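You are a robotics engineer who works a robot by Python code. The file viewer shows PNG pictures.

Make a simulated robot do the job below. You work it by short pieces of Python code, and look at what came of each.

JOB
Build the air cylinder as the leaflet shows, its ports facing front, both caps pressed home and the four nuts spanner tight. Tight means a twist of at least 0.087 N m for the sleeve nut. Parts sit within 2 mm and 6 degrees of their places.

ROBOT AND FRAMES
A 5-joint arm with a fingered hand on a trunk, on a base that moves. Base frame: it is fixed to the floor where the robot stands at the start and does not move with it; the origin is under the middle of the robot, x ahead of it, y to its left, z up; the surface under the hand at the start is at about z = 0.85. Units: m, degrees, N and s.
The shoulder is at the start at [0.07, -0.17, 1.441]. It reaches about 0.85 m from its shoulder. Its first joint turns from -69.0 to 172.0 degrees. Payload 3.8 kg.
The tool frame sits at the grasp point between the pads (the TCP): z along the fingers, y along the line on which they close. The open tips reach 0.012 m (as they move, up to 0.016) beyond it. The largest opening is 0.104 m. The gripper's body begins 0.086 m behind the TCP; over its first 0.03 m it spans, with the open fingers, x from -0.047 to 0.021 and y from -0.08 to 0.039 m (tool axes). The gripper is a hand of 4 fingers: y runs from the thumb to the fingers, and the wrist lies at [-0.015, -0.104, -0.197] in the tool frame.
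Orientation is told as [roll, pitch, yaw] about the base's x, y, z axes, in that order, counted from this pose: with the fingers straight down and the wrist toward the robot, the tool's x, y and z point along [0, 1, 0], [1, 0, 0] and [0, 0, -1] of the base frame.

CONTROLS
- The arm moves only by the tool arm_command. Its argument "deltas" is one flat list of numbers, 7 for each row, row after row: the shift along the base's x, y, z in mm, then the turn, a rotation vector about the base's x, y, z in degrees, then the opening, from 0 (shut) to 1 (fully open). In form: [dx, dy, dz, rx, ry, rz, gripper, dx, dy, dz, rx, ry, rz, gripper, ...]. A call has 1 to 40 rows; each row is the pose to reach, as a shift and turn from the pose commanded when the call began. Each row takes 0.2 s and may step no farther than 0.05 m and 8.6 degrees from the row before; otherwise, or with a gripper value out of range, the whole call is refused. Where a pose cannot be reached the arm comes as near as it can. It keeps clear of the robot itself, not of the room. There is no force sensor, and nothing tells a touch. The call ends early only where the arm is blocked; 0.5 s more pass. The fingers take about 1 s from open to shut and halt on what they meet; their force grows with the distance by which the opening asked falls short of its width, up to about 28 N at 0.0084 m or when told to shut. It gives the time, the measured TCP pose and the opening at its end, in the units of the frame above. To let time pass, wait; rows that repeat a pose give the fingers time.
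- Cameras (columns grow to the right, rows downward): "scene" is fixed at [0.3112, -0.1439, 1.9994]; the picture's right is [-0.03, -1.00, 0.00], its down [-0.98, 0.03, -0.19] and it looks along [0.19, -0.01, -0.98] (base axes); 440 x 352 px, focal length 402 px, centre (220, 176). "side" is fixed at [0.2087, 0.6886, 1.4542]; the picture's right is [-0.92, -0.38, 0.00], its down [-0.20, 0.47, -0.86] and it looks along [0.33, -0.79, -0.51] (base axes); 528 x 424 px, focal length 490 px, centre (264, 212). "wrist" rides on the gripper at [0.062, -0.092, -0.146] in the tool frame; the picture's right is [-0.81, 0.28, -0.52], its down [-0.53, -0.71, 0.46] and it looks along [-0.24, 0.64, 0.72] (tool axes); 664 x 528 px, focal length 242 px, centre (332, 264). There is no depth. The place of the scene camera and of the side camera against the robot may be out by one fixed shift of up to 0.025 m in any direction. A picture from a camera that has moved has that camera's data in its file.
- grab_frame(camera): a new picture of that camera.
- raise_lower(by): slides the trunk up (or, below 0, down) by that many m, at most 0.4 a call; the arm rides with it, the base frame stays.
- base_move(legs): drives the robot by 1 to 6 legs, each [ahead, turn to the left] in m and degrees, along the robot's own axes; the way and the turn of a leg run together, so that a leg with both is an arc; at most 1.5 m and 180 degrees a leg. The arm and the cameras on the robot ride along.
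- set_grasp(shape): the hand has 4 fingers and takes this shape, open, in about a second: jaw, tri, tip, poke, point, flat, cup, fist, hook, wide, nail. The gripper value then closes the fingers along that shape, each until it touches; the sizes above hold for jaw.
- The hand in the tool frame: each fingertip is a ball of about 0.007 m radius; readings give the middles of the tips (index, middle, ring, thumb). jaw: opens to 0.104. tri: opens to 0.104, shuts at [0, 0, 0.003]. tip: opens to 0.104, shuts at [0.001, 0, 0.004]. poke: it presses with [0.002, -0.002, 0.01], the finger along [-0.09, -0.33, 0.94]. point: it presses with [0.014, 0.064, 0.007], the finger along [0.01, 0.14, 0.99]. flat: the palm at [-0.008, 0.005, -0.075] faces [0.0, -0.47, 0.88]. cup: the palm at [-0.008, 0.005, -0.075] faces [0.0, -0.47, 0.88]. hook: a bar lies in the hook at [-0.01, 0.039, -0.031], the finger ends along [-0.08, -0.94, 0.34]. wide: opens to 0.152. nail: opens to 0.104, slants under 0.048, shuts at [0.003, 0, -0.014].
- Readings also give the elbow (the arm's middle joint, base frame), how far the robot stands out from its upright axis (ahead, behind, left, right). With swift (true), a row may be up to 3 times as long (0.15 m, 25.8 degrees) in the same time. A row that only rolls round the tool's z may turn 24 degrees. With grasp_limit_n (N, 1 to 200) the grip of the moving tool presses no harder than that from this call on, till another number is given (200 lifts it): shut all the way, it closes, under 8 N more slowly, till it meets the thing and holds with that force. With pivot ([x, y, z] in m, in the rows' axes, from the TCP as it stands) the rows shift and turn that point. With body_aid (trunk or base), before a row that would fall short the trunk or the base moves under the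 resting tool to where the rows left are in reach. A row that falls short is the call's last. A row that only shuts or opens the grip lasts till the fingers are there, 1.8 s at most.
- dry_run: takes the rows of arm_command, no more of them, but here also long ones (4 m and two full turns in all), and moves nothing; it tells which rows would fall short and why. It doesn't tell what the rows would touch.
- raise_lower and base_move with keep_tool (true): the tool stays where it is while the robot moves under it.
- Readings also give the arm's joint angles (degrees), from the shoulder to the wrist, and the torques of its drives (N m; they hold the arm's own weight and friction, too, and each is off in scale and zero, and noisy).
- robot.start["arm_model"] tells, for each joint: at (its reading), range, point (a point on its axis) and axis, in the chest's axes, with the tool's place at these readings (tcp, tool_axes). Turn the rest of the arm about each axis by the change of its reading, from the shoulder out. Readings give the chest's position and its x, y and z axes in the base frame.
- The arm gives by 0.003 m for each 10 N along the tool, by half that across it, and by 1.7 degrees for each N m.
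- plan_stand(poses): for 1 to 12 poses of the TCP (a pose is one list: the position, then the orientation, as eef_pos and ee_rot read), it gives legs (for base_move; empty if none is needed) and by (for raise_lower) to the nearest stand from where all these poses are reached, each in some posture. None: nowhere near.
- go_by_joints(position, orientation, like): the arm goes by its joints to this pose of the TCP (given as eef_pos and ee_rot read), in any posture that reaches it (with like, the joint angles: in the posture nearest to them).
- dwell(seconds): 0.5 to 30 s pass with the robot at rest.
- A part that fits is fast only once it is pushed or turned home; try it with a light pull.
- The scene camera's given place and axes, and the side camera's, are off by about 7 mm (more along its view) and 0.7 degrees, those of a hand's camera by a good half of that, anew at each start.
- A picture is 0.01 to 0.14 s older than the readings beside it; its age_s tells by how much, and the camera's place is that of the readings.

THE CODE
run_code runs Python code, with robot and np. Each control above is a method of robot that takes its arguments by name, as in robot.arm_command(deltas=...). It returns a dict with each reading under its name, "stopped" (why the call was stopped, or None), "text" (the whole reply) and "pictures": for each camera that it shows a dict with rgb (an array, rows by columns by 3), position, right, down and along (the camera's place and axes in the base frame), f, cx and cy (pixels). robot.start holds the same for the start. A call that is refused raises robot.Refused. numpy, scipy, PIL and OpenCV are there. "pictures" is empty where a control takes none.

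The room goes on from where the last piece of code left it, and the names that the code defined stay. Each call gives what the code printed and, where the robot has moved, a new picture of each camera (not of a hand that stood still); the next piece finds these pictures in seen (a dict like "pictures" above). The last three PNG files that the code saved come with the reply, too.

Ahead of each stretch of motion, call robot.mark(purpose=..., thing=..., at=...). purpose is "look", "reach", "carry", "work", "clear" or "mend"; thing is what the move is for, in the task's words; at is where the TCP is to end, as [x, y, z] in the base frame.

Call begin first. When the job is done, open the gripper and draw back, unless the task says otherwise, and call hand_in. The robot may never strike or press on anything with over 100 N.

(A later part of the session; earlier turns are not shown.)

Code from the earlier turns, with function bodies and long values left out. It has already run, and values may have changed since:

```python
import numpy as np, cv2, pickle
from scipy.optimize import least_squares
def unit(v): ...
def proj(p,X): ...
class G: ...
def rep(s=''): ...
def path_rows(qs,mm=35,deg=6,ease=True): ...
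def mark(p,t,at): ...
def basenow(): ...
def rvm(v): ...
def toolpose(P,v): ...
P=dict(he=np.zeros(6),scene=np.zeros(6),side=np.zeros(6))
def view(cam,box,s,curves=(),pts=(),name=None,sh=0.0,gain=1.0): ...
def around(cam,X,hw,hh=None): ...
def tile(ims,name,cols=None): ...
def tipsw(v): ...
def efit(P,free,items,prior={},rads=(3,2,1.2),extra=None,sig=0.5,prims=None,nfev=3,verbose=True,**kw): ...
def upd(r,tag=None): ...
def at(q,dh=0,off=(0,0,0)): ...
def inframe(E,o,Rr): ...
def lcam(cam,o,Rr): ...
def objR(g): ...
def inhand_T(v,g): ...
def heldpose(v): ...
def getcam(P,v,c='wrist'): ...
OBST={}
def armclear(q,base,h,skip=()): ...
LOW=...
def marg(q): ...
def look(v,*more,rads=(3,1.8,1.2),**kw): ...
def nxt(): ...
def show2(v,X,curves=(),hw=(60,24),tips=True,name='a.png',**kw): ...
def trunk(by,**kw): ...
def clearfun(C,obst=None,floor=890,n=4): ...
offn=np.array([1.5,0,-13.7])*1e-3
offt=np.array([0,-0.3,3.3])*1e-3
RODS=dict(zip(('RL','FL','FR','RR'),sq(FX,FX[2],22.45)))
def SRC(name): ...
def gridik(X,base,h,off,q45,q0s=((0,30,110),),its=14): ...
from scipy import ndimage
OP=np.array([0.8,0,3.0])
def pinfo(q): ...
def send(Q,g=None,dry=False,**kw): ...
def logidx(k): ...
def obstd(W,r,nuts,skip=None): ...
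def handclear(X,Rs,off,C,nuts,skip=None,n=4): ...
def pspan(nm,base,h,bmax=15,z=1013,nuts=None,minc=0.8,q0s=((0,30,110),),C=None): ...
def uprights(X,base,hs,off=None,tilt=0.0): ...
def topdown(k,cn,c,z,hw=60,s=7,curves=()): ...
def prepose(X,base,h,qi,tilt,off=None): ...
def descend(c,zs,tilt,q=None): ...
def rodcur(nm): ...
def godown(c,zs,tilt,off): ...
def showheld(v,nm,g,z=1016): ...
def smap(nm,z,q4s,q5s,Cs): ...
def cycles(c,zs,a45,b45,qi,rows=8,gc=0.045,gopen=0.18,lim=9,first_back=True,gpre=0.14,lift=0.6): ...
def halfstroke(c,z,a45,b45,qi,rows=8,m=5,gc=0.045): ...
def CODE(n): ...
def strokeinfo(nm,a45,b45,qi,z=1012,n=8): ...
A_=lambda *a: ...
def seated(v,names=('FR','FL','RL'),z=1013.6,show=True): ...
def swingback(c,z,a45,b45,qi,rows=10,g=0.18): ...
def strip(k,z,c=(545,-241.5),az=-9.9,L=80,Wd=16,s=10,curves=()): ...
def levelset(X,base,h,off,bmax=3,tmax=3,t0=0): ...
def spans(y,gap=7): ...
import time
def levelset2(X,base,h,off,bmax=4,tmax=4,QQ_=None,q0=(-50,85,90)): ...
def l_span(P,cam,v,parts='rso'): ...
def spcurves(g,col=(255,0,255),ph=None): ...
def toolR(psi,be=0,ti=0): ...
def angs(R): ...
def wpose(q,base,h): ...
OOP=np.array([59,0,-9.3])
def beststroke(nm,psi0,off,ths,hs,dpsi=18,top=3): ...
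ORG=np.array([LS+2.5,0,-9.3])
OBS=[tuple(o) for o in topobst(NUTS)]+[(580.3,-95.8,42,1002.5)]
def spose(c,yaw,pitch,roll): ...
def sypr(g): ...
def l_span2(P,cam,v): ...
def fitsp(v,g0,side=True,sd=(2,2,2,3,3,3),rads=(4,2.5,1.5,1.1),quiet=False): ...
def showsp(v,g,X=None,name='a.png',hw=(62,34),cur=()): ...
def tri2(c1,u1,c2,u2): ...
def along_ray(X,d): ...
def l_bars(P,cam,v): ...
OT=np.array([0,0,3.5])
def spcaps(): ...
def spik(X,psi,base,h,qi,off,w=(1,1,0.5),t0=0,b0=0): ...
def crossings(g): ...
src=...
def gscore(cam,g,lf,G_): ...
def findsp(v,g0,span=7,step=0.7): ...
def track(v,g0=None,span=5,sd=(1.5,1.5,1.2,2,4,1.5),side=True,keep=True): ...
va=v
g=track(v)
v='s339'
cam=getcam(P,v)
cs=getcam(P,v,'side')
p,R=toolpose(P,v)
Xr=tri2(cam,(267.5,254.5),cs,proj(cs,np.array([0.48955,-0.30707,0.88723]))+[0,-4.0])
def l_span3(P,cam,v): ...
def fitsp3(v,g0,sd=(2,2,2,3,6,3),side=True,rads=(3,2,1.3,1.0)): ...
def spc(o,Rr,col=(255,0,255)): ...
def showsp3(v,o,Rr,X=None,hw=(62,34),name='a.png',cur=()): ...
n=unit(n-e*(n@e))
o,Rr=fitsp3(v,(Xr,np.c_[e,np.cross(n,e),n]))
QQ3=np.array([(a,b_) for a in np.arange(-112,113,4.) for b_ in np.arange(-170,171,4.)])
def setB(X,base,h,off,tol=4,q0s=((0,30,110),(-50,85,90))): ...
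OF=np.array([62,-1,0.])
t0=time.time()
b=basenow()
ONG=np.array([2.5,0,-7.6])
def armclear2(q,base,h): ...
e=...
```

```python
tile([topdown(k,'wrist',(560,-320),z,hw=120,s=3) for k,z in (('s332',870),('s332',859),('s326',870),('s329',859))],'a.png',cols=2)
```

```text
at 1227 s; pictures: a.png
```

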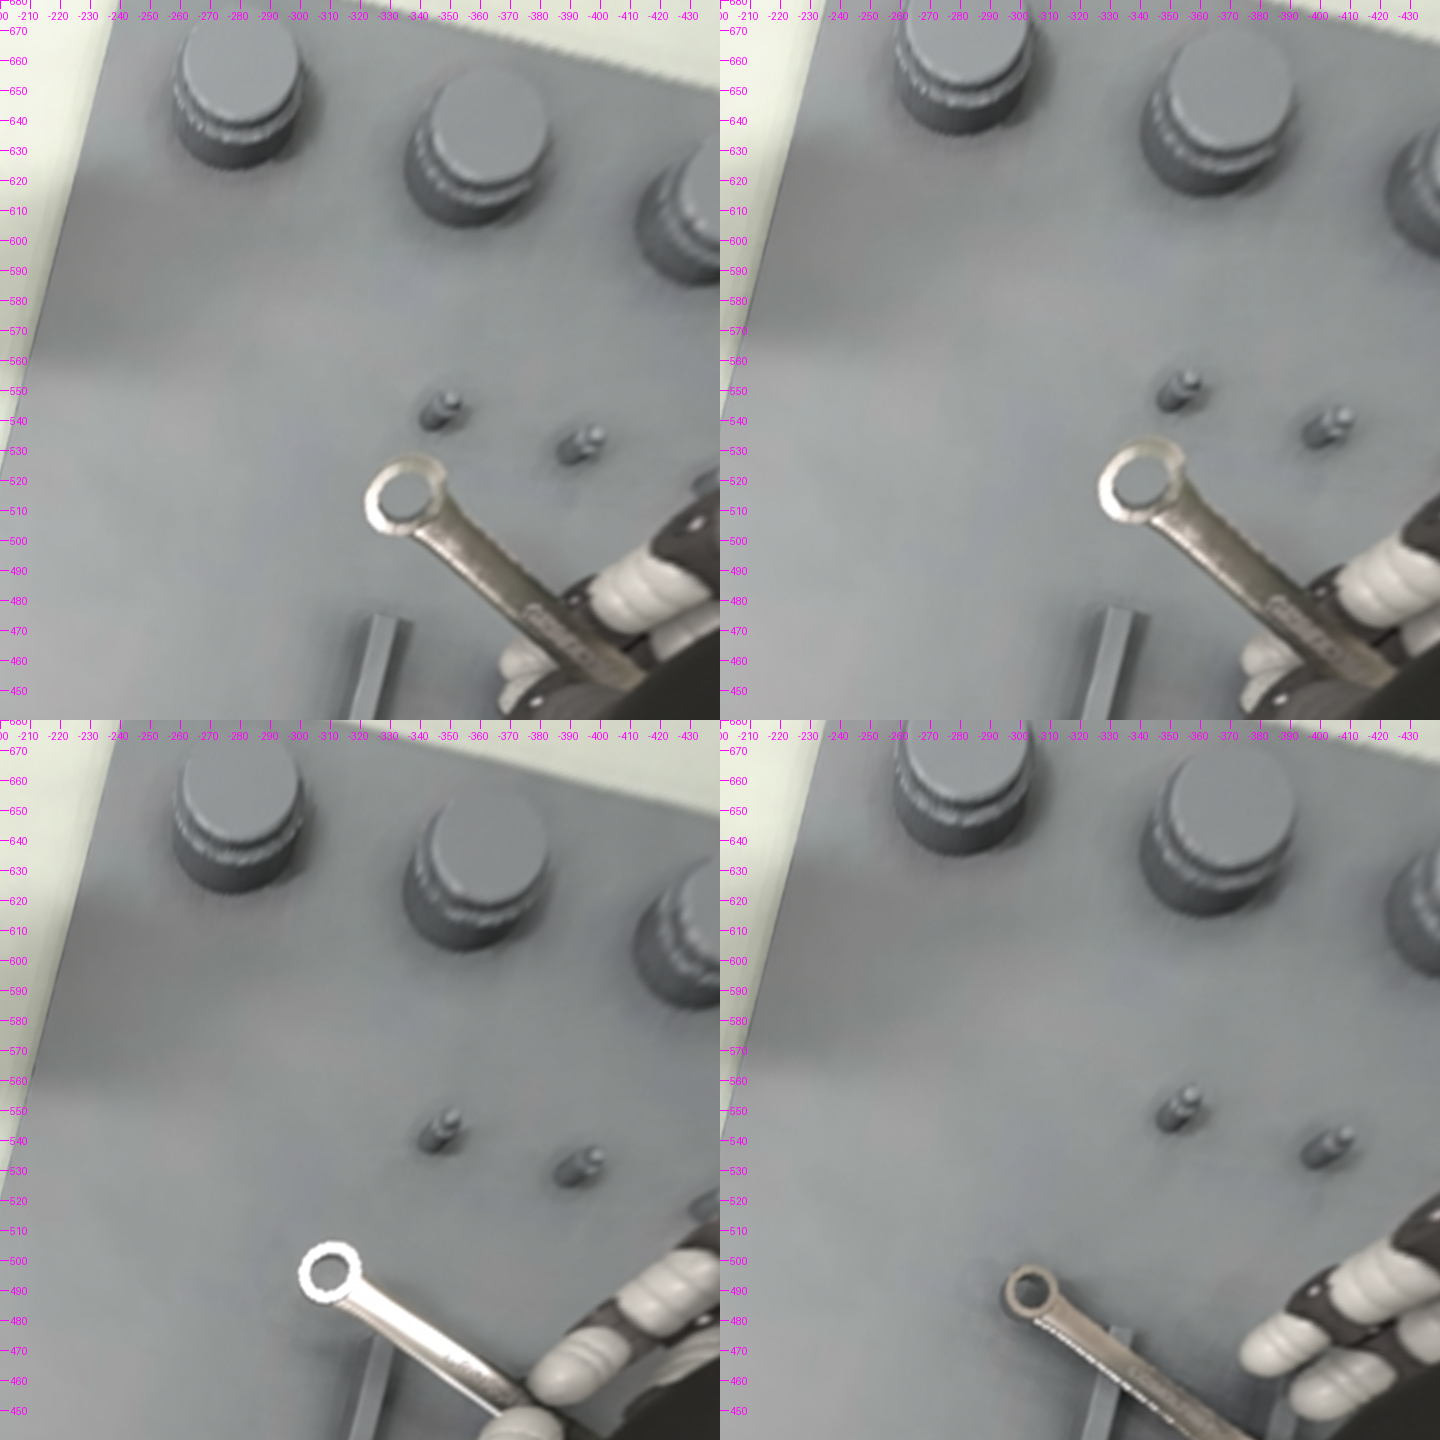

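```python
cD=np.array([552,-296.]); G.dp=np.array([1.2,-0.4,4.0])*1e-3; G.dR=np.eye(3)
for h in (1.32,1.31,1.30,1.29): print(h,spik(np.r_[cD,869],101,b,h,np.array([-64,82,61,68,33.]),OT,w=(1,0.3,0.8),b0=10))
hD=1.305; qD=spik(np.r_[cD,869],101,b,hD,np.array([-64,82,61,68,33.]),OT,w=(1,0.3,0.8),b0=10)[0]
def smoothway(qA,qB,h,off,n=10,b0=(2,10),t0=(0,0),zmin=900,wb=0.8,wt=1.0,C=None,want=20):
    t=np.arange(1,n)/n; x0=np.array([qA+s*(qB-qA) for s in t]); base=basenow(); cf=clearfun(C,OBS,floor=0) if C else None
    def f(x):
        Q=np.r_[[qA],x.reshape(-1,5),[qB]]; F=[wpose(q,base,h) for q in Q]; X=np.array([p+R@off for p,R in F]); A=np.array([angs(R) for p,R in F])
        r=[0.3*np.diff(Q,axis=0).ravel(),0.8*np.diff(Q,2,axis=0).ravel(),0.1*np.diff(X,axis=0).ravel(),0.2*np.diff(X,2,axis=0).ravel(),wb*(A[1:-1,1]-(b0[0]+t*(b0[1]-b0[0]))),wt*(A[1:-1,2]-(t0[0]+t*(t0[1]-t0[0]))),np.maximum(zmin-X[1:-1,2],0),5*np.array([max(2.5-marg(q),0) for q in Q[1:-1]])]
        if cf: r.append(2*np.array([np.linalg.norm(np.maximum(want-cf(q,h-G.h),0)) for q in Q[1:-1]]))
        return np.concatenate(r)
    return list(least_squares(f,x0.ravel(),max_nfev=30).x.reshape(-1,5))+[qB]
hT=1.445
W=smoothway(G.q,qD,hT,OT,n=12,b0=(4,10),t0=(-3,0))
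for q in W: p,R=wpose(q,b,hT); print(q.round(),(p+R@OT).round(),angs(R).round(),armclear2(q,b,hT))
print(G.hc)
```

```text
1.32 (array([-64.    ,  81.4238,  61.8245,  63.0717,  31.3179]), array([100.7493,   8.3968,  -4.3685]), np.float64(0.006136608090785731))
1.31 (array([-64.    ,  82.1597,  60.2294,  66.6623,  32.9807]), array([100.8465,   9.8535,  -2.6023]), np.float64(0.0034973417775629218))
1.3 (array([-64.    ,  82.8901,  58.7168,  70.0772,  34.5638]), array([100.9456,  11.1833,  -0.8727]), np.float64(0.001010165592207838))
1.29 (array([-63.6135,  83.1661,  57.1066,  73.5773,  35.7118]), array([101.0159,  12.835 ,   0.3408]), np.float64(0.0009130957227952252))
[-57.  58. 101. -60. 128.] [ 498. -341.  901.] [-40.   3.  -3.] (111, 'cam', 'cap')
[-52.  60.  96. -53. 120.] [ 546. -332.  900.] [-32.   3.  -3.] (89, 'cam', 'cap')
[-48.  61.  90. -44. 112.] [ 586. -322.  901.] [-23.   3.  -2.] (78, 'cam', 'cap')
[-45.  61.  85. -33. 103.] [ 617. -311.  903.] [-12.   3.  -2.] (78, 'cam', 'cap')
[-43.  62.  80. -21.  93.] [ 638. -300.  906.] [ 0.  4. -2.] (88, 'cam', 'cap')
[-43.  64.  75.  -8.  85.] [ 647. -290.  912.] [14.  4. -1.] (107, 'cam', 'cap')
[-44.  65.  72.   6.  76.] [ 646. -282.  921.] [28.  5. -1.] (134, 'cam', 'cap')
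[-46.  67.  68.  20.  68.] [ 635. -278.  933.] [42.  7. -1.] (161, 'wrist', 'table')
[-49.  70.  66.  33.  60.] [ 617. -278.  949.] [57.  8. -1.] (176, 'wrist', 'table')
[-53.  74.  63.  46.  52.] [ 595. -281.  967.] [71.  8. -1.] (194, 'wrist', 'table')
[-59.  78.  61.  58.  43.] [ 573. -288.  988.] [86.  9. -1.] (213, 'wrist', 'table')
[-64.  83.  59.  68.  34.] [ 552. -296. 1009.] [101.  11.  -2.] (218, 'fore', 'wall')
1.4253725781284738
at 1227 s; pictures: none, as the robot has not moved
```

```python
mark('mend','spanner',np.r_[cD,874]*1e-3); trunk(hT-G.hc); Qr=path_rows(W,mm=25,deg=6); print(len(Qr)); send(Qr,0.0)
trunk(hD+0.014-G.hc); v=look(nxt(),rads=(5,3,1.8,1.2)); rep(); print(at(G.q,0,OT*1e-3)*1e3,pinfo(G.q),G.tips[[0,1,3]]*1e3)
show2(v,at(G.q,0,OT*1e-3)*1e3+[-25,-5,10],(),hw=(90,40),tips=False)
```

```text
28
n 137 med|r| 0.13
s340 [ 0.31 -0.6  -0.02  0.18  0.02  0.07] +- [0.18 0.26 0.09 0.03 0.06 0.04]
corr mm [ 1.18 -0.86  3.81] deg [ 0.51 -0.51  0.23]
 t1236.2 p [ 0.5523 -0.297   0.8865] rpy [ -2.4 -10.8 101.2] w0.0000 h1.3190 base [ 0.0341 -0.0262 43.5   ] | meas-model mm [ 1.5 -0.7  4.1] deg [ 0.4 -0.6  0.2]
[ 551.9857 -296.4813  882.8161] [101.2375  10.9312  -2.3439] [[ 7.6  2.9  3.7]
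 [-8.3  5.   3.8]
 [ 1.3 -7.3  2.8]]
at 1236 s; pictures: scene, wrist, side, a.png
```

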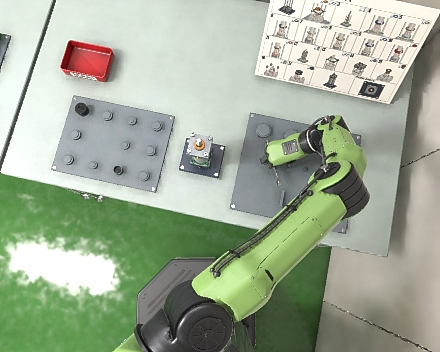

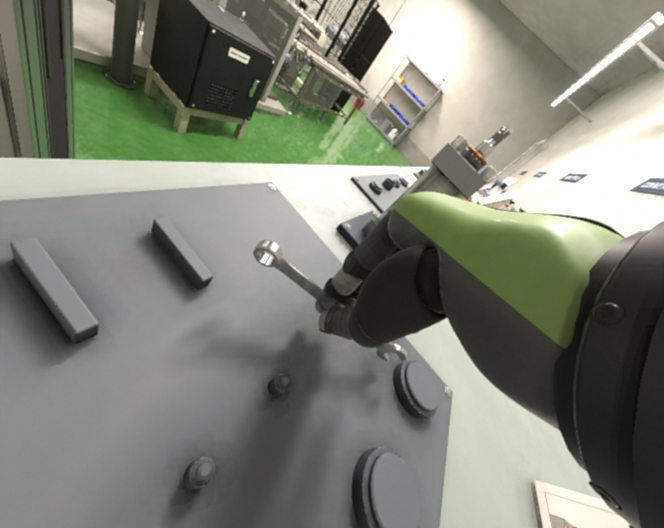

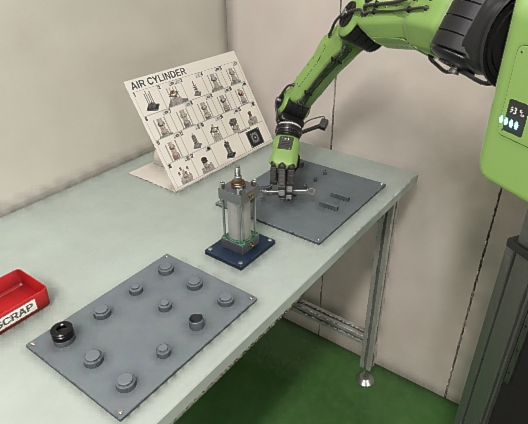

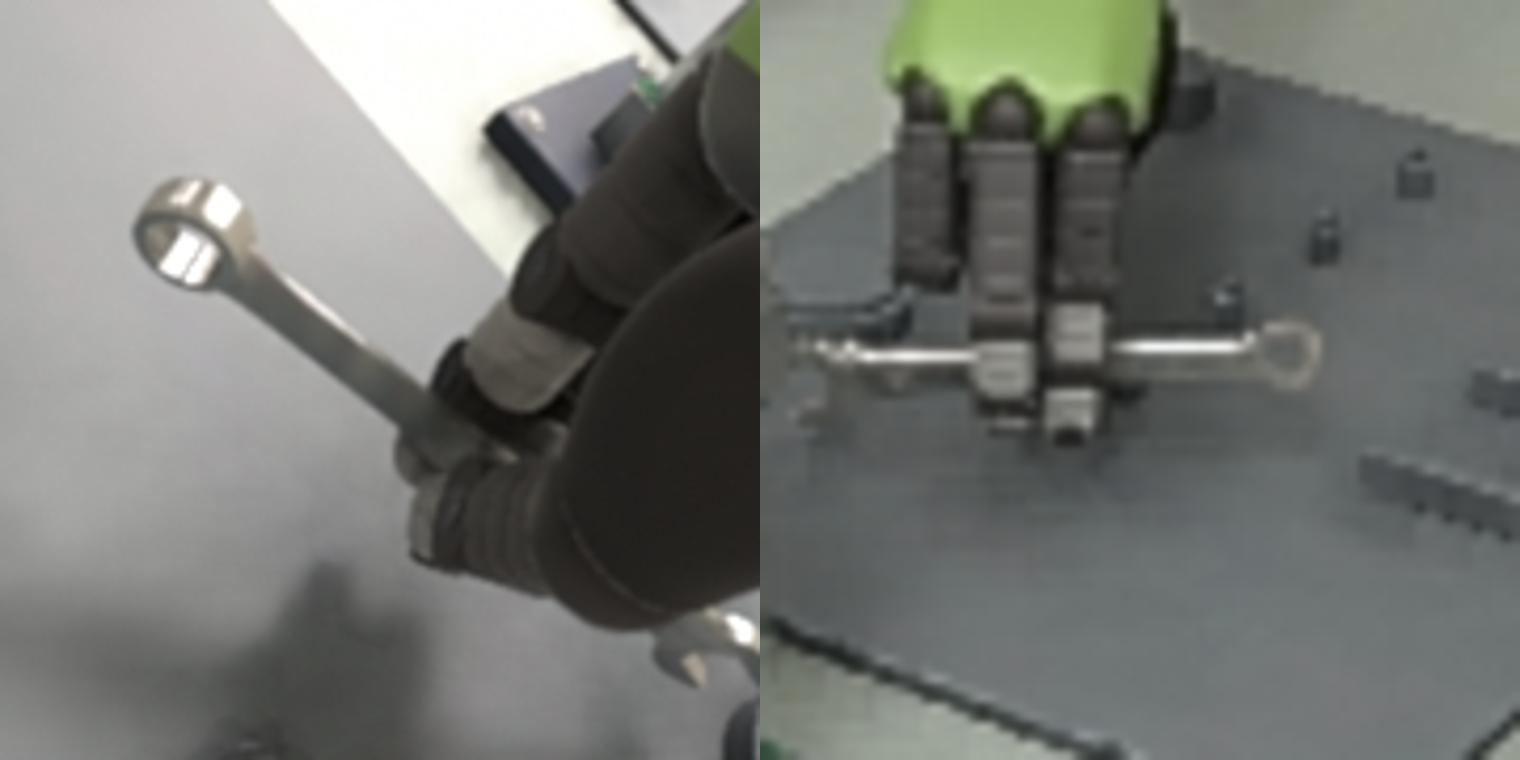

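```python
zo=at(G.q,0,OT*1e-3)[2]*1e3; trunk((870.6-zo)*1e-3)
send([G.q.copy()]*2,[0.035,0.075]); v=look(nxt()); print(at(G.q,0,OT*1e-3)*1e3,G.tips[[0,1,3]]*1e3,G.w,tipsw(v)[[0,1,3]]*1e3)
show2(v,at(G.q,0,OT*1e-3)*1e3+[-25,-5,5],(),hw=(90,40),tips=False)
X0=at(G.q,0,OT*1e-3)*1e3; yv=np.array([np.cos(np.radians(101)),np.sin(np.radians(101)),0])
print(spik(X0-14*yv+[0,0,2],101,b,G.h,G.q,OT,w=(1,0.3,0.8),b0=10))
```

```text
n 136 med|r| 0.13
s341 [-0.57 -0.05  0.85  0.17  0.13  0.22] +- [0.17 0.27 0.08 0.03 0.05 0.04]
corr mm [ 0.87 -0.57  3.32] deg [ 0.46 -0.44  0.27]
[ 551.6713 -296.2208  870.108 ] [[  8.7  11.8   4.4]
 [ -8.6  10.7   3.3]
 [  0.  -12.    2.7]] 0.007 [[ 540.8711 -286.3175  871.1185]
 [ 558.0587 -284.3394  872.6622]
 [ 553.9716 -307.9317  868.6233]]
(array([-64.    ,  81.8693,  57.0634,  69.8387,  33.1247]), array([100.824 ,  10.3472,  -2.9527]), np.float64(0.0038229084609630926))
at 1239 s; pictures: scene, wrist, side, a.png
```

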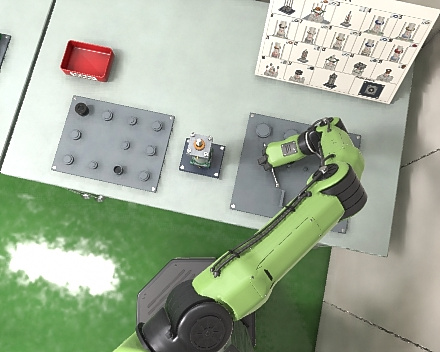

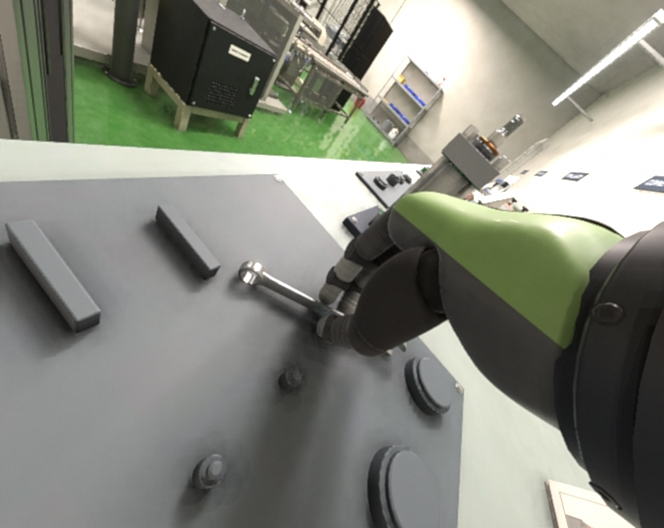

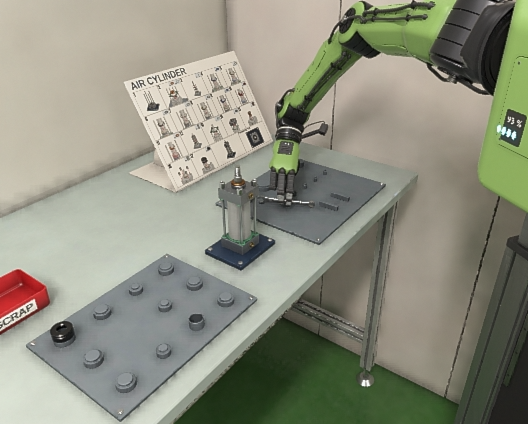

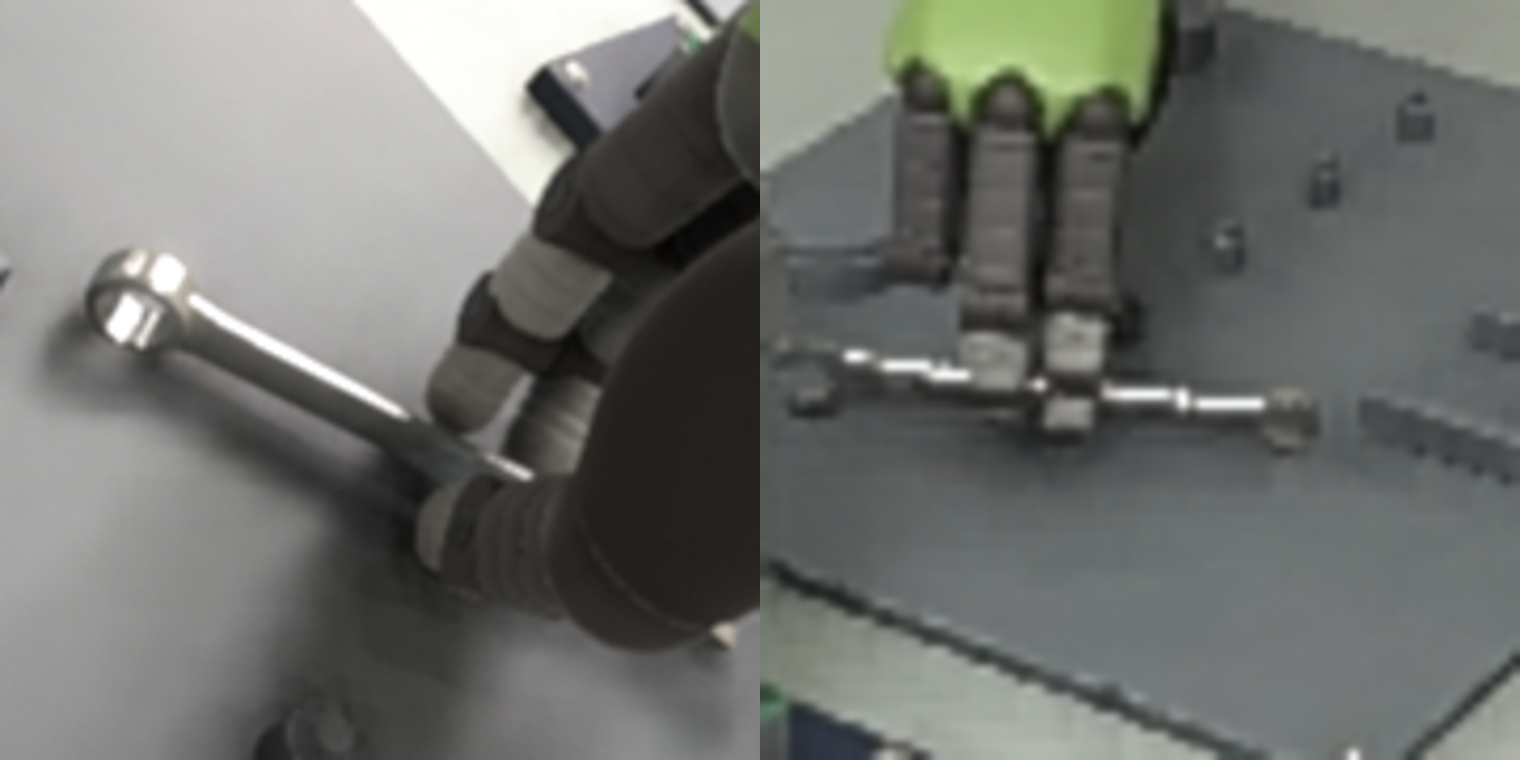

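```python
Q=[]; q=G.q
for s in (0.2,0.45,0.7,0.9,1): q=spik(X0-15.5*s*yv+[1.5*s,0,2.5*s],101,b,G.h,q,OT,w=(1,0.3,0.8),b0=10)[0]; Q.append(q)
send(Q,[0.105,0.14,0.17,0.19,0.2]); v=look(nxt()); print(at(G.q,0,OT*1e-3)*1e3,G.tips[[0,1,3]]*1e3)
show2(v,X0+[-25,-10,0],(),hw=(90,40),tips=False)
```

```text
n 147 med|r| 0.12
s342 [-0.06 -0.02 -0.28  0.15  0.11  0.08] +- [0.16 0.29 0.08 0.03 0.05 0.04]
corr mm [ 0.28 -0.76  3.33] deg [ 0.29 -0.19  0.28]
[ 555.5177 -311.717   872.6267] [[  8.8  18.2   4.4]
 [ -9.7  17.1   2.8]
 [  0.6 -17.8   2.8]]
at 1240 s; pictures: scene, wrist, side, a.png
```

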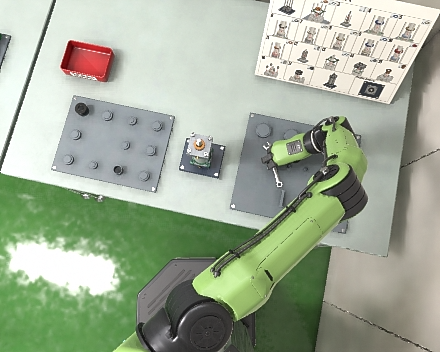

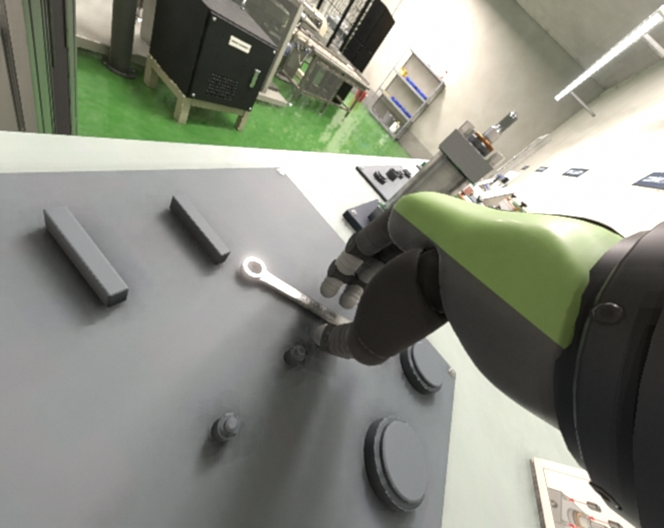

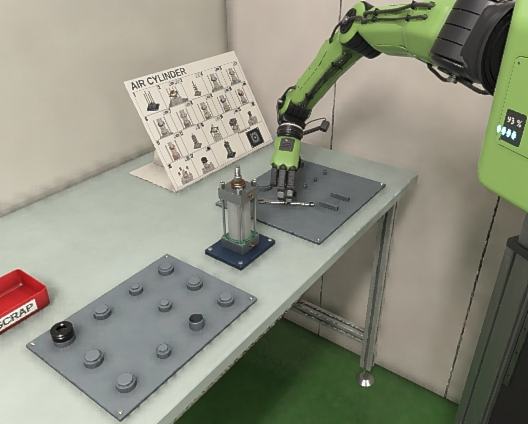

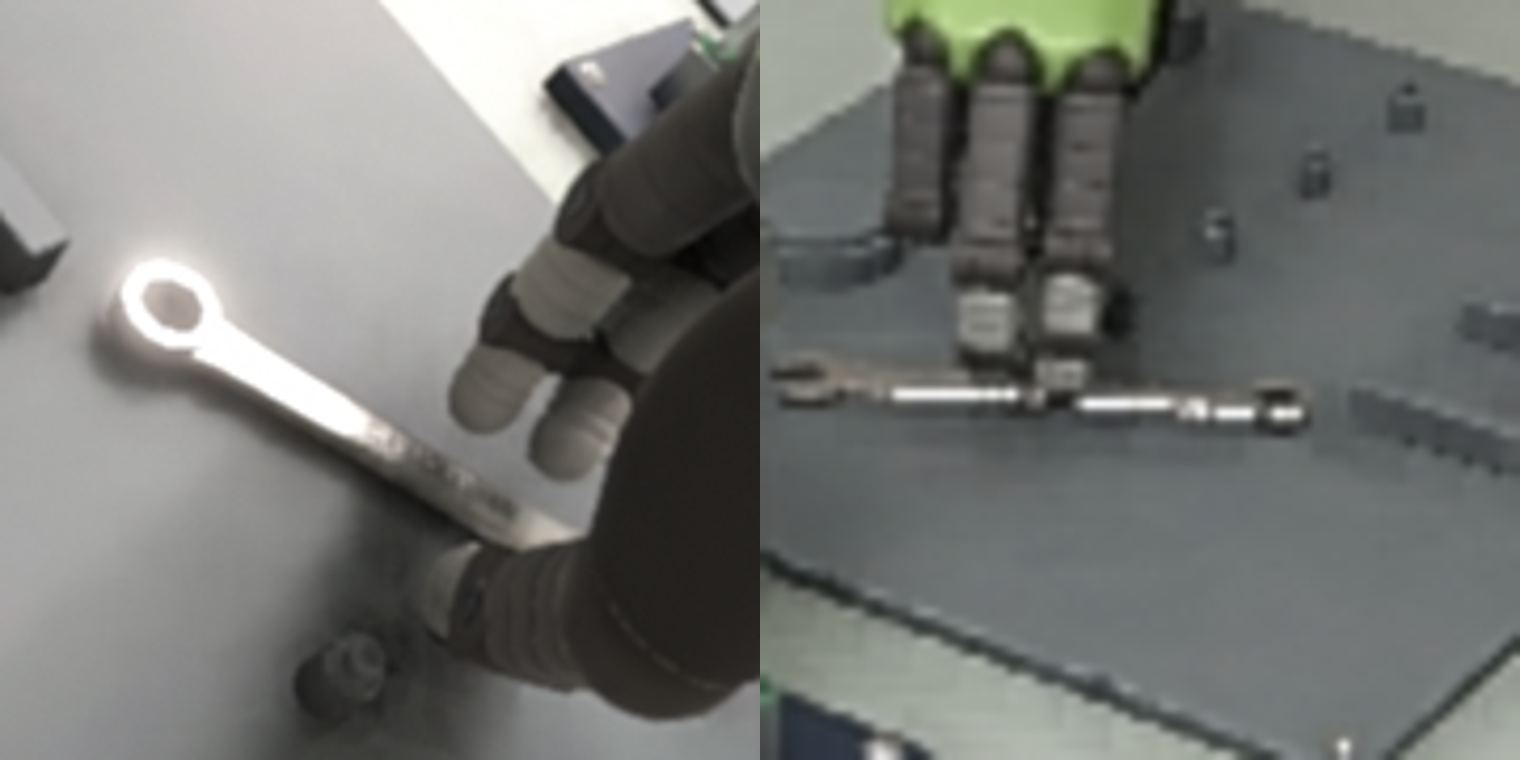

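```python
import time
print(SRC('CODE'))
import re
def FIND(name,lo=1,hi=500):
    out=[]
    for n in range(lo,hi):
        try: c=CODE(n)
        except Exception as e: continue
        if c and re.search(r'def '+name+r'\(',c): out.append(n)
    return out
for nme in ['spose','sypr','spik','smoothway','beststroke','armclear2','levelset2','optpath2','prepose','descend','godown','nailcaps','spcaps','clearfun','wpose','at','tq','force','seated']:
    f=globals().get(nme)
    print(nme, f.__code__.co_filename if f else None, f.__code__.co_firstlineno if f else None, FIND(nme))
```

```text
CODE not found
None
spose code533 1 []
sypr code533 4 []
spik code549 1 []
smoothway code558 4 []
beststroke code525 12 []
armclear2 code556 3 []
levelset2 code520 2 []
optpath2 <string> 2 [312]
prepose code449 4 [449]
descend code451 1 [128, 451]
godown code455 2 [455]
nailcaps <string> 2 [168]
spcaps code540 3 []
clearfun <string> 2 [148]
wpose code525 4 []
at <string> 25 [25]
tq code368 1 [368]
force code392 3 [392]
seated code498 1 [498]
at 1240 s; pictures: none, as the robot has not moved
```

```python
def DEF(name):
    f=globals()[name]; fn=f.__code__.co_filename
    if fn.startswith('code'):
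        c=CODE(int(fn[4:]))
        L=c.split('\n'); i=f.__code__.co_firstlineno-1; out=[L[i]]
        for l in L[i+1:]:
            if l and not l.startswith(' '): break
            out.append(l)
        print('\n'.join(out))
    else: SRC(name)
for nme in ['spose','sypr','spik','smoothway','beststroke','armclear2','levelset2','wpose','at','tq','force','spcaps']:
    try: DEF(nme)
    except Exception as e: print(nme,'ERR',repr(e))
```

```text
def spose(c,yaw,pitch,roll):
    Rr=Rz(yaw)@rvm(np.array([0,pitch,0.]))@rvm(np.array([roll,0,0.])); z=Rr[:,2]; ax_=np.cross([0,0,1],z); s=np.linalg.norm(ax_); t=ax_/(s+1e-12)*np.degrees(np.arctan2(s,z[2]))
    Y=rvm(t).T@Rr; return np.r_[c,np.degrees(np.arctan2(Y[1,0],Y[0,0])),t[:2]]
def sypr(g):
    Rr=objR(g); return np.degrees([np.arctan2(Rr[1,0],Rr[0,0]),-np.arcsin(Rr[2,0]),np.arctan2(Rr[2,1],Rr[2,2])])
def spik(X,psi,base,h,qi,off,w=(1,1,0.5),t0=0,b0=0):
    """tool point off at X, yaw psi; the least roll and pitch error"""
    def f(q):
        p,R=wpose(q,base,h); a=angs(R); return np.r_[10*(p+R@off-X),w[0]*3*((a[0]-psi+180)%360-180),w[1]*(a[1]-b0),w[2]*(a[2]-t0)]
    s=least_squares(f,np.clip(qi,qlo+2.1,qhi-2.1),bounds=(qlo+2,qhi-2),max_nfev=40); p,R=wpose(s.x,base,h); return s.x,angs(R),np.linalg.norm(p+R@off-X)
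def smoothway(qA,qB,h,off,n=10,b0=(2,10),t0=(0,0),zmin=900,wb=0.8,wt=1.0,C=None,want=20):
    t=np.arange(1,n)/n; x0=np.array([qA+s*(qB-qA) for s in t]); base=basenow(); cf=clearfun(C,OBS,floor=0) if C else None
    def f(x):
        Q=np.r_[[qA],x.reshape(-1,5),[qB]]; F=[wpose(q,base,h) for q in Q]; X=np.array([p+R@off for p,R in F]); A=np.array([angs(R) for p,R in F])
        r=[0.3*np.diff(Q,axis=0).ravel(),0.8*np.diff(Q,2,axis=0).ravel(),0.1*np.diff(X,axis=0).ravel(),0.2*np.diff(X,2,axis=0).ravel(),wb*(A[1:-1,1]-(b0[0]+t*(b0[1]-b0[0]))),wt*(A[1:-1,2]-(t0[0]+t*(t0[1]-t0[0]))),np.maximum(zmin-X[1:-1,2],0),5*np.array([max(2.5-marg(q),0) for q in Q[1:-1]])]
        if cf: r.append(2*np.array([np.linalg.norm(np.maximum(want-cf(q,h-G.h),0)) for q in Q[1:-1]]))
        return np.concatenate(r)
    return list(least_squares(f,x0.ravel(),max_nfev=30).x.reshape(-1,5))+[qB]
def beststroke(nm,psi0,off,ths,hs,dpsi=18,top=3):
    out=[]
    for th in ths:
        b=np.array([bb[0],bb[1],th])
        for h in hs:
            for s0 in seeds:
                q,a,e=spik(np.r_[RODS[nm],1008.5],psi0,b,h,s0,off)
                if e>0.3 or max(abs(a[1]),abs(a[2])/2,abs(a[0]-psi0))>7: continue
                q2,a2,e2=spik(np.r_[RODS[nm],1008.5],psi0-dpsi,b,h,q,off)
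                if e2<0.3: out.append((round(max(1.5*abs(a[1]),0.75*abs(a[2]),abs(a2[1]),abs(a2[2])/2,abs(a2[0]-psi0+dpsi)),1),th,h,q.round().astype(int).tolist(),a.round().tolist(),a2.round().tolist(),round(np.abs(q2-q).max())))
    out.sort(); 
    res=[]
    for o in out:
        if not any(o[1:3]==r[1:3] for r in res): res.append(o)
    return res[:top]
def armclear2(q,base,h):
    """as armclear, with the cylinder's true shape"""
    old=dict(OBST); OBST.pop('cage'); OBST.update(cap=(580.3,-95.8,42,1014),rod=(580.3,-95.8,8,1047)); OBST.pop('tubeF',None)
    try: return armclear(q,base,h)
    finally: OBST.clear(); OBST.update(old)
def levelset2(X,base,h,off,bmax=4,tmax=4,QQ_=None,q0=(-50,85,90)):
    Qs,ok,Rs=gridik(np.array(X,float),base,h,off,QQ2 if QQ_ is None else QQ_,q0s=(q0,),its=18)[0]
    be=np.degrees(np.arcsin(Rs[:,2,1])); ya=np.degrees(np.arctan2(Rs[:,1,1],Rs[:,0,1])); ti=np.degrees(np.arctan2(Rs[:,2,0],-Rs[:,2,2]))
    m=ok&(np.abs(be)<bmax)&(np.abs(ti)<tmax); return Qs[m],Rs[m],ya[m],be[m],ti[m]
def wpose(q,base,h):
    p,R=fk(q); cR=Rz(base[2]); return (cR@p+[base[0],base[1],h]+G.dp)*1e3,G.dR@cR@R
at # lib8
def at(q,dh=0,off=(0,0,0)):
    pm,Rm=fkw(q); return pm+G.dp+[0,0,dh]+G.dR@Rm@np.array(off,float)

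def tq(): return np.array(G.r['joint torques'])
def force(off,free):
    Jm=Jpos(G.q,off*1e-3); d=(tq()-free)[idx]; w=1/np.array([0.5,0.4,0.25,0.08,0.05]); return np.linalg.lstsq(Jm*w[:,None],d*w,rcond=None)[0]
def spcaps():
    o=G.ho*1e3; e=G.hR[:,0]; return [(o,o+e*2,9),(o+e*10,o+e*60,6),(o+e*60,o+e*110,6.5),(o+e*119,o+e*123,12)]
at 1240 s; pictures: none, as the robot has not moved
```

```python
for nme in ['fitsp','findsp','spcurves','l_span','heldpose','inhand_T','armclear','nailcaps','clearfun','optpath2']:
    try: DEF(nme)
    except Exception as e: print(nme,'ERR',repr(e))
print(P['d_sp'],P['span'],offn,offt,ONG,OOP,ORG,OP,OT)
```

```text
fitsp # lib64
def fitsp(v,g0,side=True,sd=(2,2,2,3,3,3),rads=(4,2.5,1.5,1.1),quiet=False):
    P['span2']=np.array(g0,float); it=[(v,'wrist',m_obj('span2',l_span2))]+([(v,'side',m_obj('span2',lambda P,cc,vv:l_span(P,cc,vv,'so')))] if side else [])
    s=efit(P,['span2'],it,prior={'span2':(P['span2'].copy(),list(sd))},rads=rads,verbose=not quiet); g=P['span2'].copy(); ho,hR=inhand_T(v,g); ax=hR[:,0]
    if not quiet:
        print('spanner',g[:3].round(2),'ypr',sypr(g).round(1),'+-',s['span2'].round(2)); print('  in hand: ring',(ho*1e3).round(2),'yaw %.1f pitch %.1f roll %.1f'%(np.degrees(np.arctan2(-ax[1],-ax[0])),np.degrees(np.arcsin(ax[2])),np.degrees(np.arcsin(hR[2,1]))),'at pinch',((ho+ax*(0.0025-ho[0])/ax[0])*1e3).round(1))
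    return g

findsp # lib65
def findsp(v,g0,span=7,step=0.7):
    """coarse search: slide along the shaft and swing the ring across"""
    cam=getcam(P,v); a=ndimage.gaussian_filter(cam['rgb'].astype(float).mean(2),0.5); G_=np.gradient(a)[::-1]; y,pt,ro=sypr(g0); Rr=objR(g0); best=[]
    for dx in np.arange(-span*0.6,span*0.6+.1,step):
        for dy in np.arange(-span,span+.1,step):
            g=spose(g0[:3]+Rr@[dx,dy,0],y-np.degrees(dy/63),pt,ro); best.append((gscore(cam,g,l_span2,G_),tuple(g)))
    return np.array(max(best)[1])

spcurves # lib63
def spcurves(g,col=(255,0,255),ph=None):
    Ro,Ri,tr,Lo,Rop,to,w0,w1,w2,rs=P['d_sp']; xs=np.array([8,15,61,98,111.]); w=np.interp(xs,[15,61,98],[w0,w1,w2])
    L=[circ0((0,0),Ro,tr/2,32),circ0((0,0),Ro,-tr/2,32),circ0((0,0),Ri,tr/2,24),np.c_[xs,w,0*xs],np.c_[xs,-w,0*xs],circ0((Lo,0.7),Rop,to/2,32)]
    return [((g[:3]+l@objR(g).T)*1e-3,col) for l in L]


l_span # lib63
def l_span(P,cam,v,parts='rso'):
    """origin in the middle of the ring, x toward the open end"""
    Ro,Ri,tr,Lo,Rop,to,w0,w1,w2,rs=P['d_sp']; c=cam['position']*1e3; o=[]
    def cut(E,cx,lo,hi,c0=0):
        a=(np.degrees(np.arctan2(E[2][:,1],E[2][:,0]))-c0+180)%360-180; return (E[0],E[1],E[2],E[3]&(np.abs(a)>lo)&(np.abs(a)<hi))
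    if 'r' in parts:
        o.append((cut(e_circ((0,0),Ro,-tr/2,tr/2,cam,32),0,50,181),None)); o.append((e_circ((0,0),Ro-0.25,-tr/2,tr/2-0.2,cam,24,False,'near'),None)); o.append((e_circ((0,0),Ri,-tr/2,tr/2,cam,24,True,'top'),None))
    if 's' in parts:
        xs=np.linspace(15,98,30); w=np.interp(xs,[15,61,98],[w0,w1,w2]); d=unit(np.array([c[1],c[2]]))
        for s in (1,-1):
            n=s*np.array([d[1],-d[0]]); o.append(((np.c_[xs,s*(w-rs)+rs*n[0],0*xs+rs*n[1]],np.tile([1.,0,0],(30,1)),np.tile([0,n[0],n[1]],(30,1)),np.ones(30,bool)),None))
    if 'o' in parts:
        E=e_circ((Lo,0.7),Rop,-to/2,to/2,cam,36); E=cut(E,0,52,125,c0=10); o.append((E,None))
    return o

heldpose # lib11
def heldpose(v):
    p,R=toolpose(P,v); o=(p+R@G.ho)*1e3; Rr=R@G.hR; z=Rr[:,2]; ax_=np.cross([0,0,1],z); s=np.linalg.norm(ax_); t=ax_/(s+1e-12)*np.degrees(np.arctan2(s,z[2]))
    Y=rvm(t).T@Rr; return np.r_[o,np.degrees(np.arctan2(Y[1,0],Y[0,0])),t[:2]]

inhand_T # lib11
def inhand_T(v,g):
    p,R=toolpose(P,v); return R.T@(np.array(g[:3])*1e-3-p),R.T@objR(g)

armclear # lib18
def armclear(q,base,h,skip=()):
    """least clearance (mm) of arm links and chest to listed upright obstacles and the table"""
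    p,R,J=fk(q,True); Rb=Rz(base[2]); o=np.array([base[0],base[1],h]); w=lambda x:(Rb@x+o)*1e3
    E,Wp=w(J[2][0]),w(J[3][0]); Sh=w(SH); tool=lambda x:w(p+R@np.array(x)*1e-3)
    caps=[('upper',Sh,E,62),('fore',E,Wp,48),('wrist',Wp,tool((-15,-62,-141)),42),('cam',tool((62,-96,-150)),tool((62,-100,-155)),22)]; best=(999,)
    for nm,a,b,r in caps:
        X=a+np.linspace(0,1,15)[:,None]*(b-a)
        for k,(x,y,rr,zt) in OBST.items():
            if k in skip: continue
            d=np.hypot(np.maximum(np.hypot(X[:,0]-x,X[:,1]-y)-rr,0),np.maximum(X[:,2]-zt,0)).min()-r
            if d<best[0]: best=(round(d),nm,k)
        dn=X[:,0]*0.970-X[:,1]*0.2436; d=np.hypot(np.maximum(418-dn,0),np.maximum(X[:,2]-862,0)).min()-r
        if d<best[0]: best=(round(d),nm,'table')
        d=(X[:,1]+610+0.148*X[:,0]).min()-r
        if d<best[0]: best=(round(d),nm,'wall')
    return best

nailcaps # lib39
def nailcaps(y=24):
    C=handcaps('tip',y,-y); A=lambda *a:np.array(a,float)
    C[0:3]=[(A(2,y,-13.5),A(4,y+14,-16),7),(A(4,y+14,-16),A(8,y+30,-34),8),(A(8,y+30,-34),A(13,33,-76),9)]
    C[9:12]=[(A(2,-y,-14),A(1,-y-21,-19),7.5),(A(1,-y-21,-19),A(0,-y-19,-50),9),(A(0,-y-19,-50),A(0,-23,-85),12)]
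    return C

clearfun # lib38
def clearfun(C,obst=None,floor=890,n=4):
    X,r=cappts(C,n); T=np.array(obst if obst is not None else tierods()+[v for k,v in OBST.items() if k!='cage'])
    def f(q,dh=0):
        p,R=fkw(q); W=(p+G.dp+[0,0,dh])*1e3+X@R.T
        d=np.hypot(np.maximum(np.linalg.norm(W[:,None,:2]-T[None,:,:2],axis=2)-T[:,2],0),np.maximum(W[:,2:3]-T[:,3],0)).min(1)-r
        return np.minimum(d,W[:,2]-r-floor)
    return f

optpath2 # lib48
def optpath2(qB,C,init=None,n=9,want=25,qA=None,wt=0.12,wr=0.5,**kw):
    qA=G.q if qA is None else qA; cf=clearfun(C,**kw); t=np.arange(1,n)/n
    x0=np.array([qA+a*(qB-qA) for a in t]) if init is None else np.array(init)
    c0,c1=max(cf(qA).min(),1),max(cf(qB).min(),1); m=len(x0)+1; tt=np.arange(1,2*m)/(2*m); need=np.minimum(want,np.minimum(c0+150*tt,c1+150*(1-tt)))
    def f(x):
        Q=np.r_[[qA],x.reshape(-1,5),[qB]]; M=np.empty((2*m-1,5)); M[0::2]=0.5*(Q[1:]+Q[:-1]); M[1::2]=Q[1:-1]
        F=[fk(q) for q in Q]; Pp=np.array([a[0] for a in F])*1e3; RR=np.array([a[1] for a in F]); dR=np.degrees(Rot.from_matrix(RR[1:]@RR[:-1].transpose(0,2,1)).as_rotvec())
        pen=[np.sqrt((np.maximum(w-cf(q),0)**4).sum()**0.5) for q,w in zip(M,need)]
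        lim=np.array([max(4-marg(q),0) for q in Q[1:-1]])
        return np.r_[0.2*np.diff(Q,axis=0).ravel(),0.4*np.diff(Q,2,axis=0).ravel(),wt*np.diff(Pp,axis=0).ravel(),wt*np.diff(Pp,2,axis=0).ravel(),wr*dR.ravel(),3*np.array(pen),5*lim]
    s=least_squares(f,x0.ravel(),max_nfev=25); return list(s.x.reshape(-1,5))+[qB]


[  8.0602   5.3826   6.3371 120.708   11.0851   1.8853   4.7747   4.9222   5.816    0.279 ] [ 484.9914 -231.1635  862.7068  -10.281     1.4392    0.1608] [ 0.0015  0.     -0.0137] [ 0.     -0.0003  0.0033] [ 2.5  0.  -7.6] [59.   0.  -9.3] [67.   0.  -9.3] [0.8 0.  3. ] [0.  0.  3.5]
at 1240 s; pictures: none, as the robot has not moved
```

```python
v=G.v; print(v, G.q, G.h, G.hc, basenow())
ims=[]
X=np.array([553,-308,862])*1e-3
for cn,hw in (('wrist',150),('side',70),('scene',50)):
    c=getcam(P,v,cn); ims.append(view(c,around(c,X,hw),320/hw,sh=0.6))
tile(ims,'a.png',cols=3)
```

```text
s342 [-64.      81.9812  56.7684  69.8354  33.1233] 1.3067839273656694 1.3067839273656694 [ 0.032  -0.0273 43.5058]
at 1240 s; pictures: a.png
```

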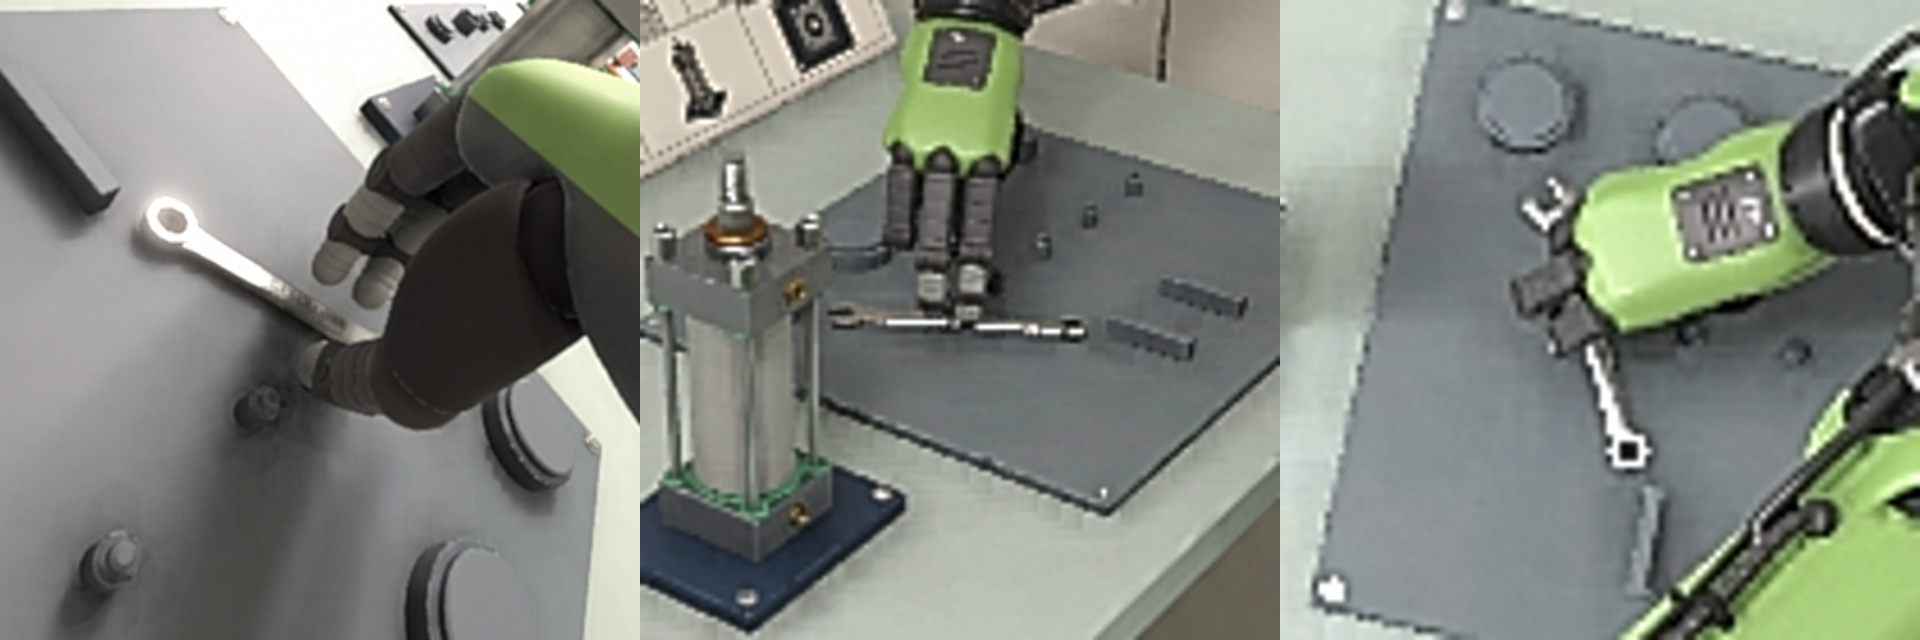

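```python
v='s342'
cam=getcam(P,v,'wrist')
g=track(v,spose([492,-319,862.0],11,0.3,0),span=9,side=True,keep=False)
showsp(v,g,hw=(90,50))
c=getcam(P,v,'scene'); tile([view(c,around(c,np.array([553,-308,862])*1e-3,40),10,sh=0.6,curves=spcurves(g))],'b.png',cols=1)
```

```text
n 165 med|r| 0.26
spanner [ 492.11 -317.4   861.3 ] ypr [11.7  1.1  6.8] +- [0.09 0.25 0.26 0.22 0.77 0.26]
  in hand: ring [63.88  4.23 12.62] yaw -0.7 pitch 4.0 roll 3.1 at pinch [ 2.5  5.  17. ]
at 1240 s; pictures: a.png, b.png
```

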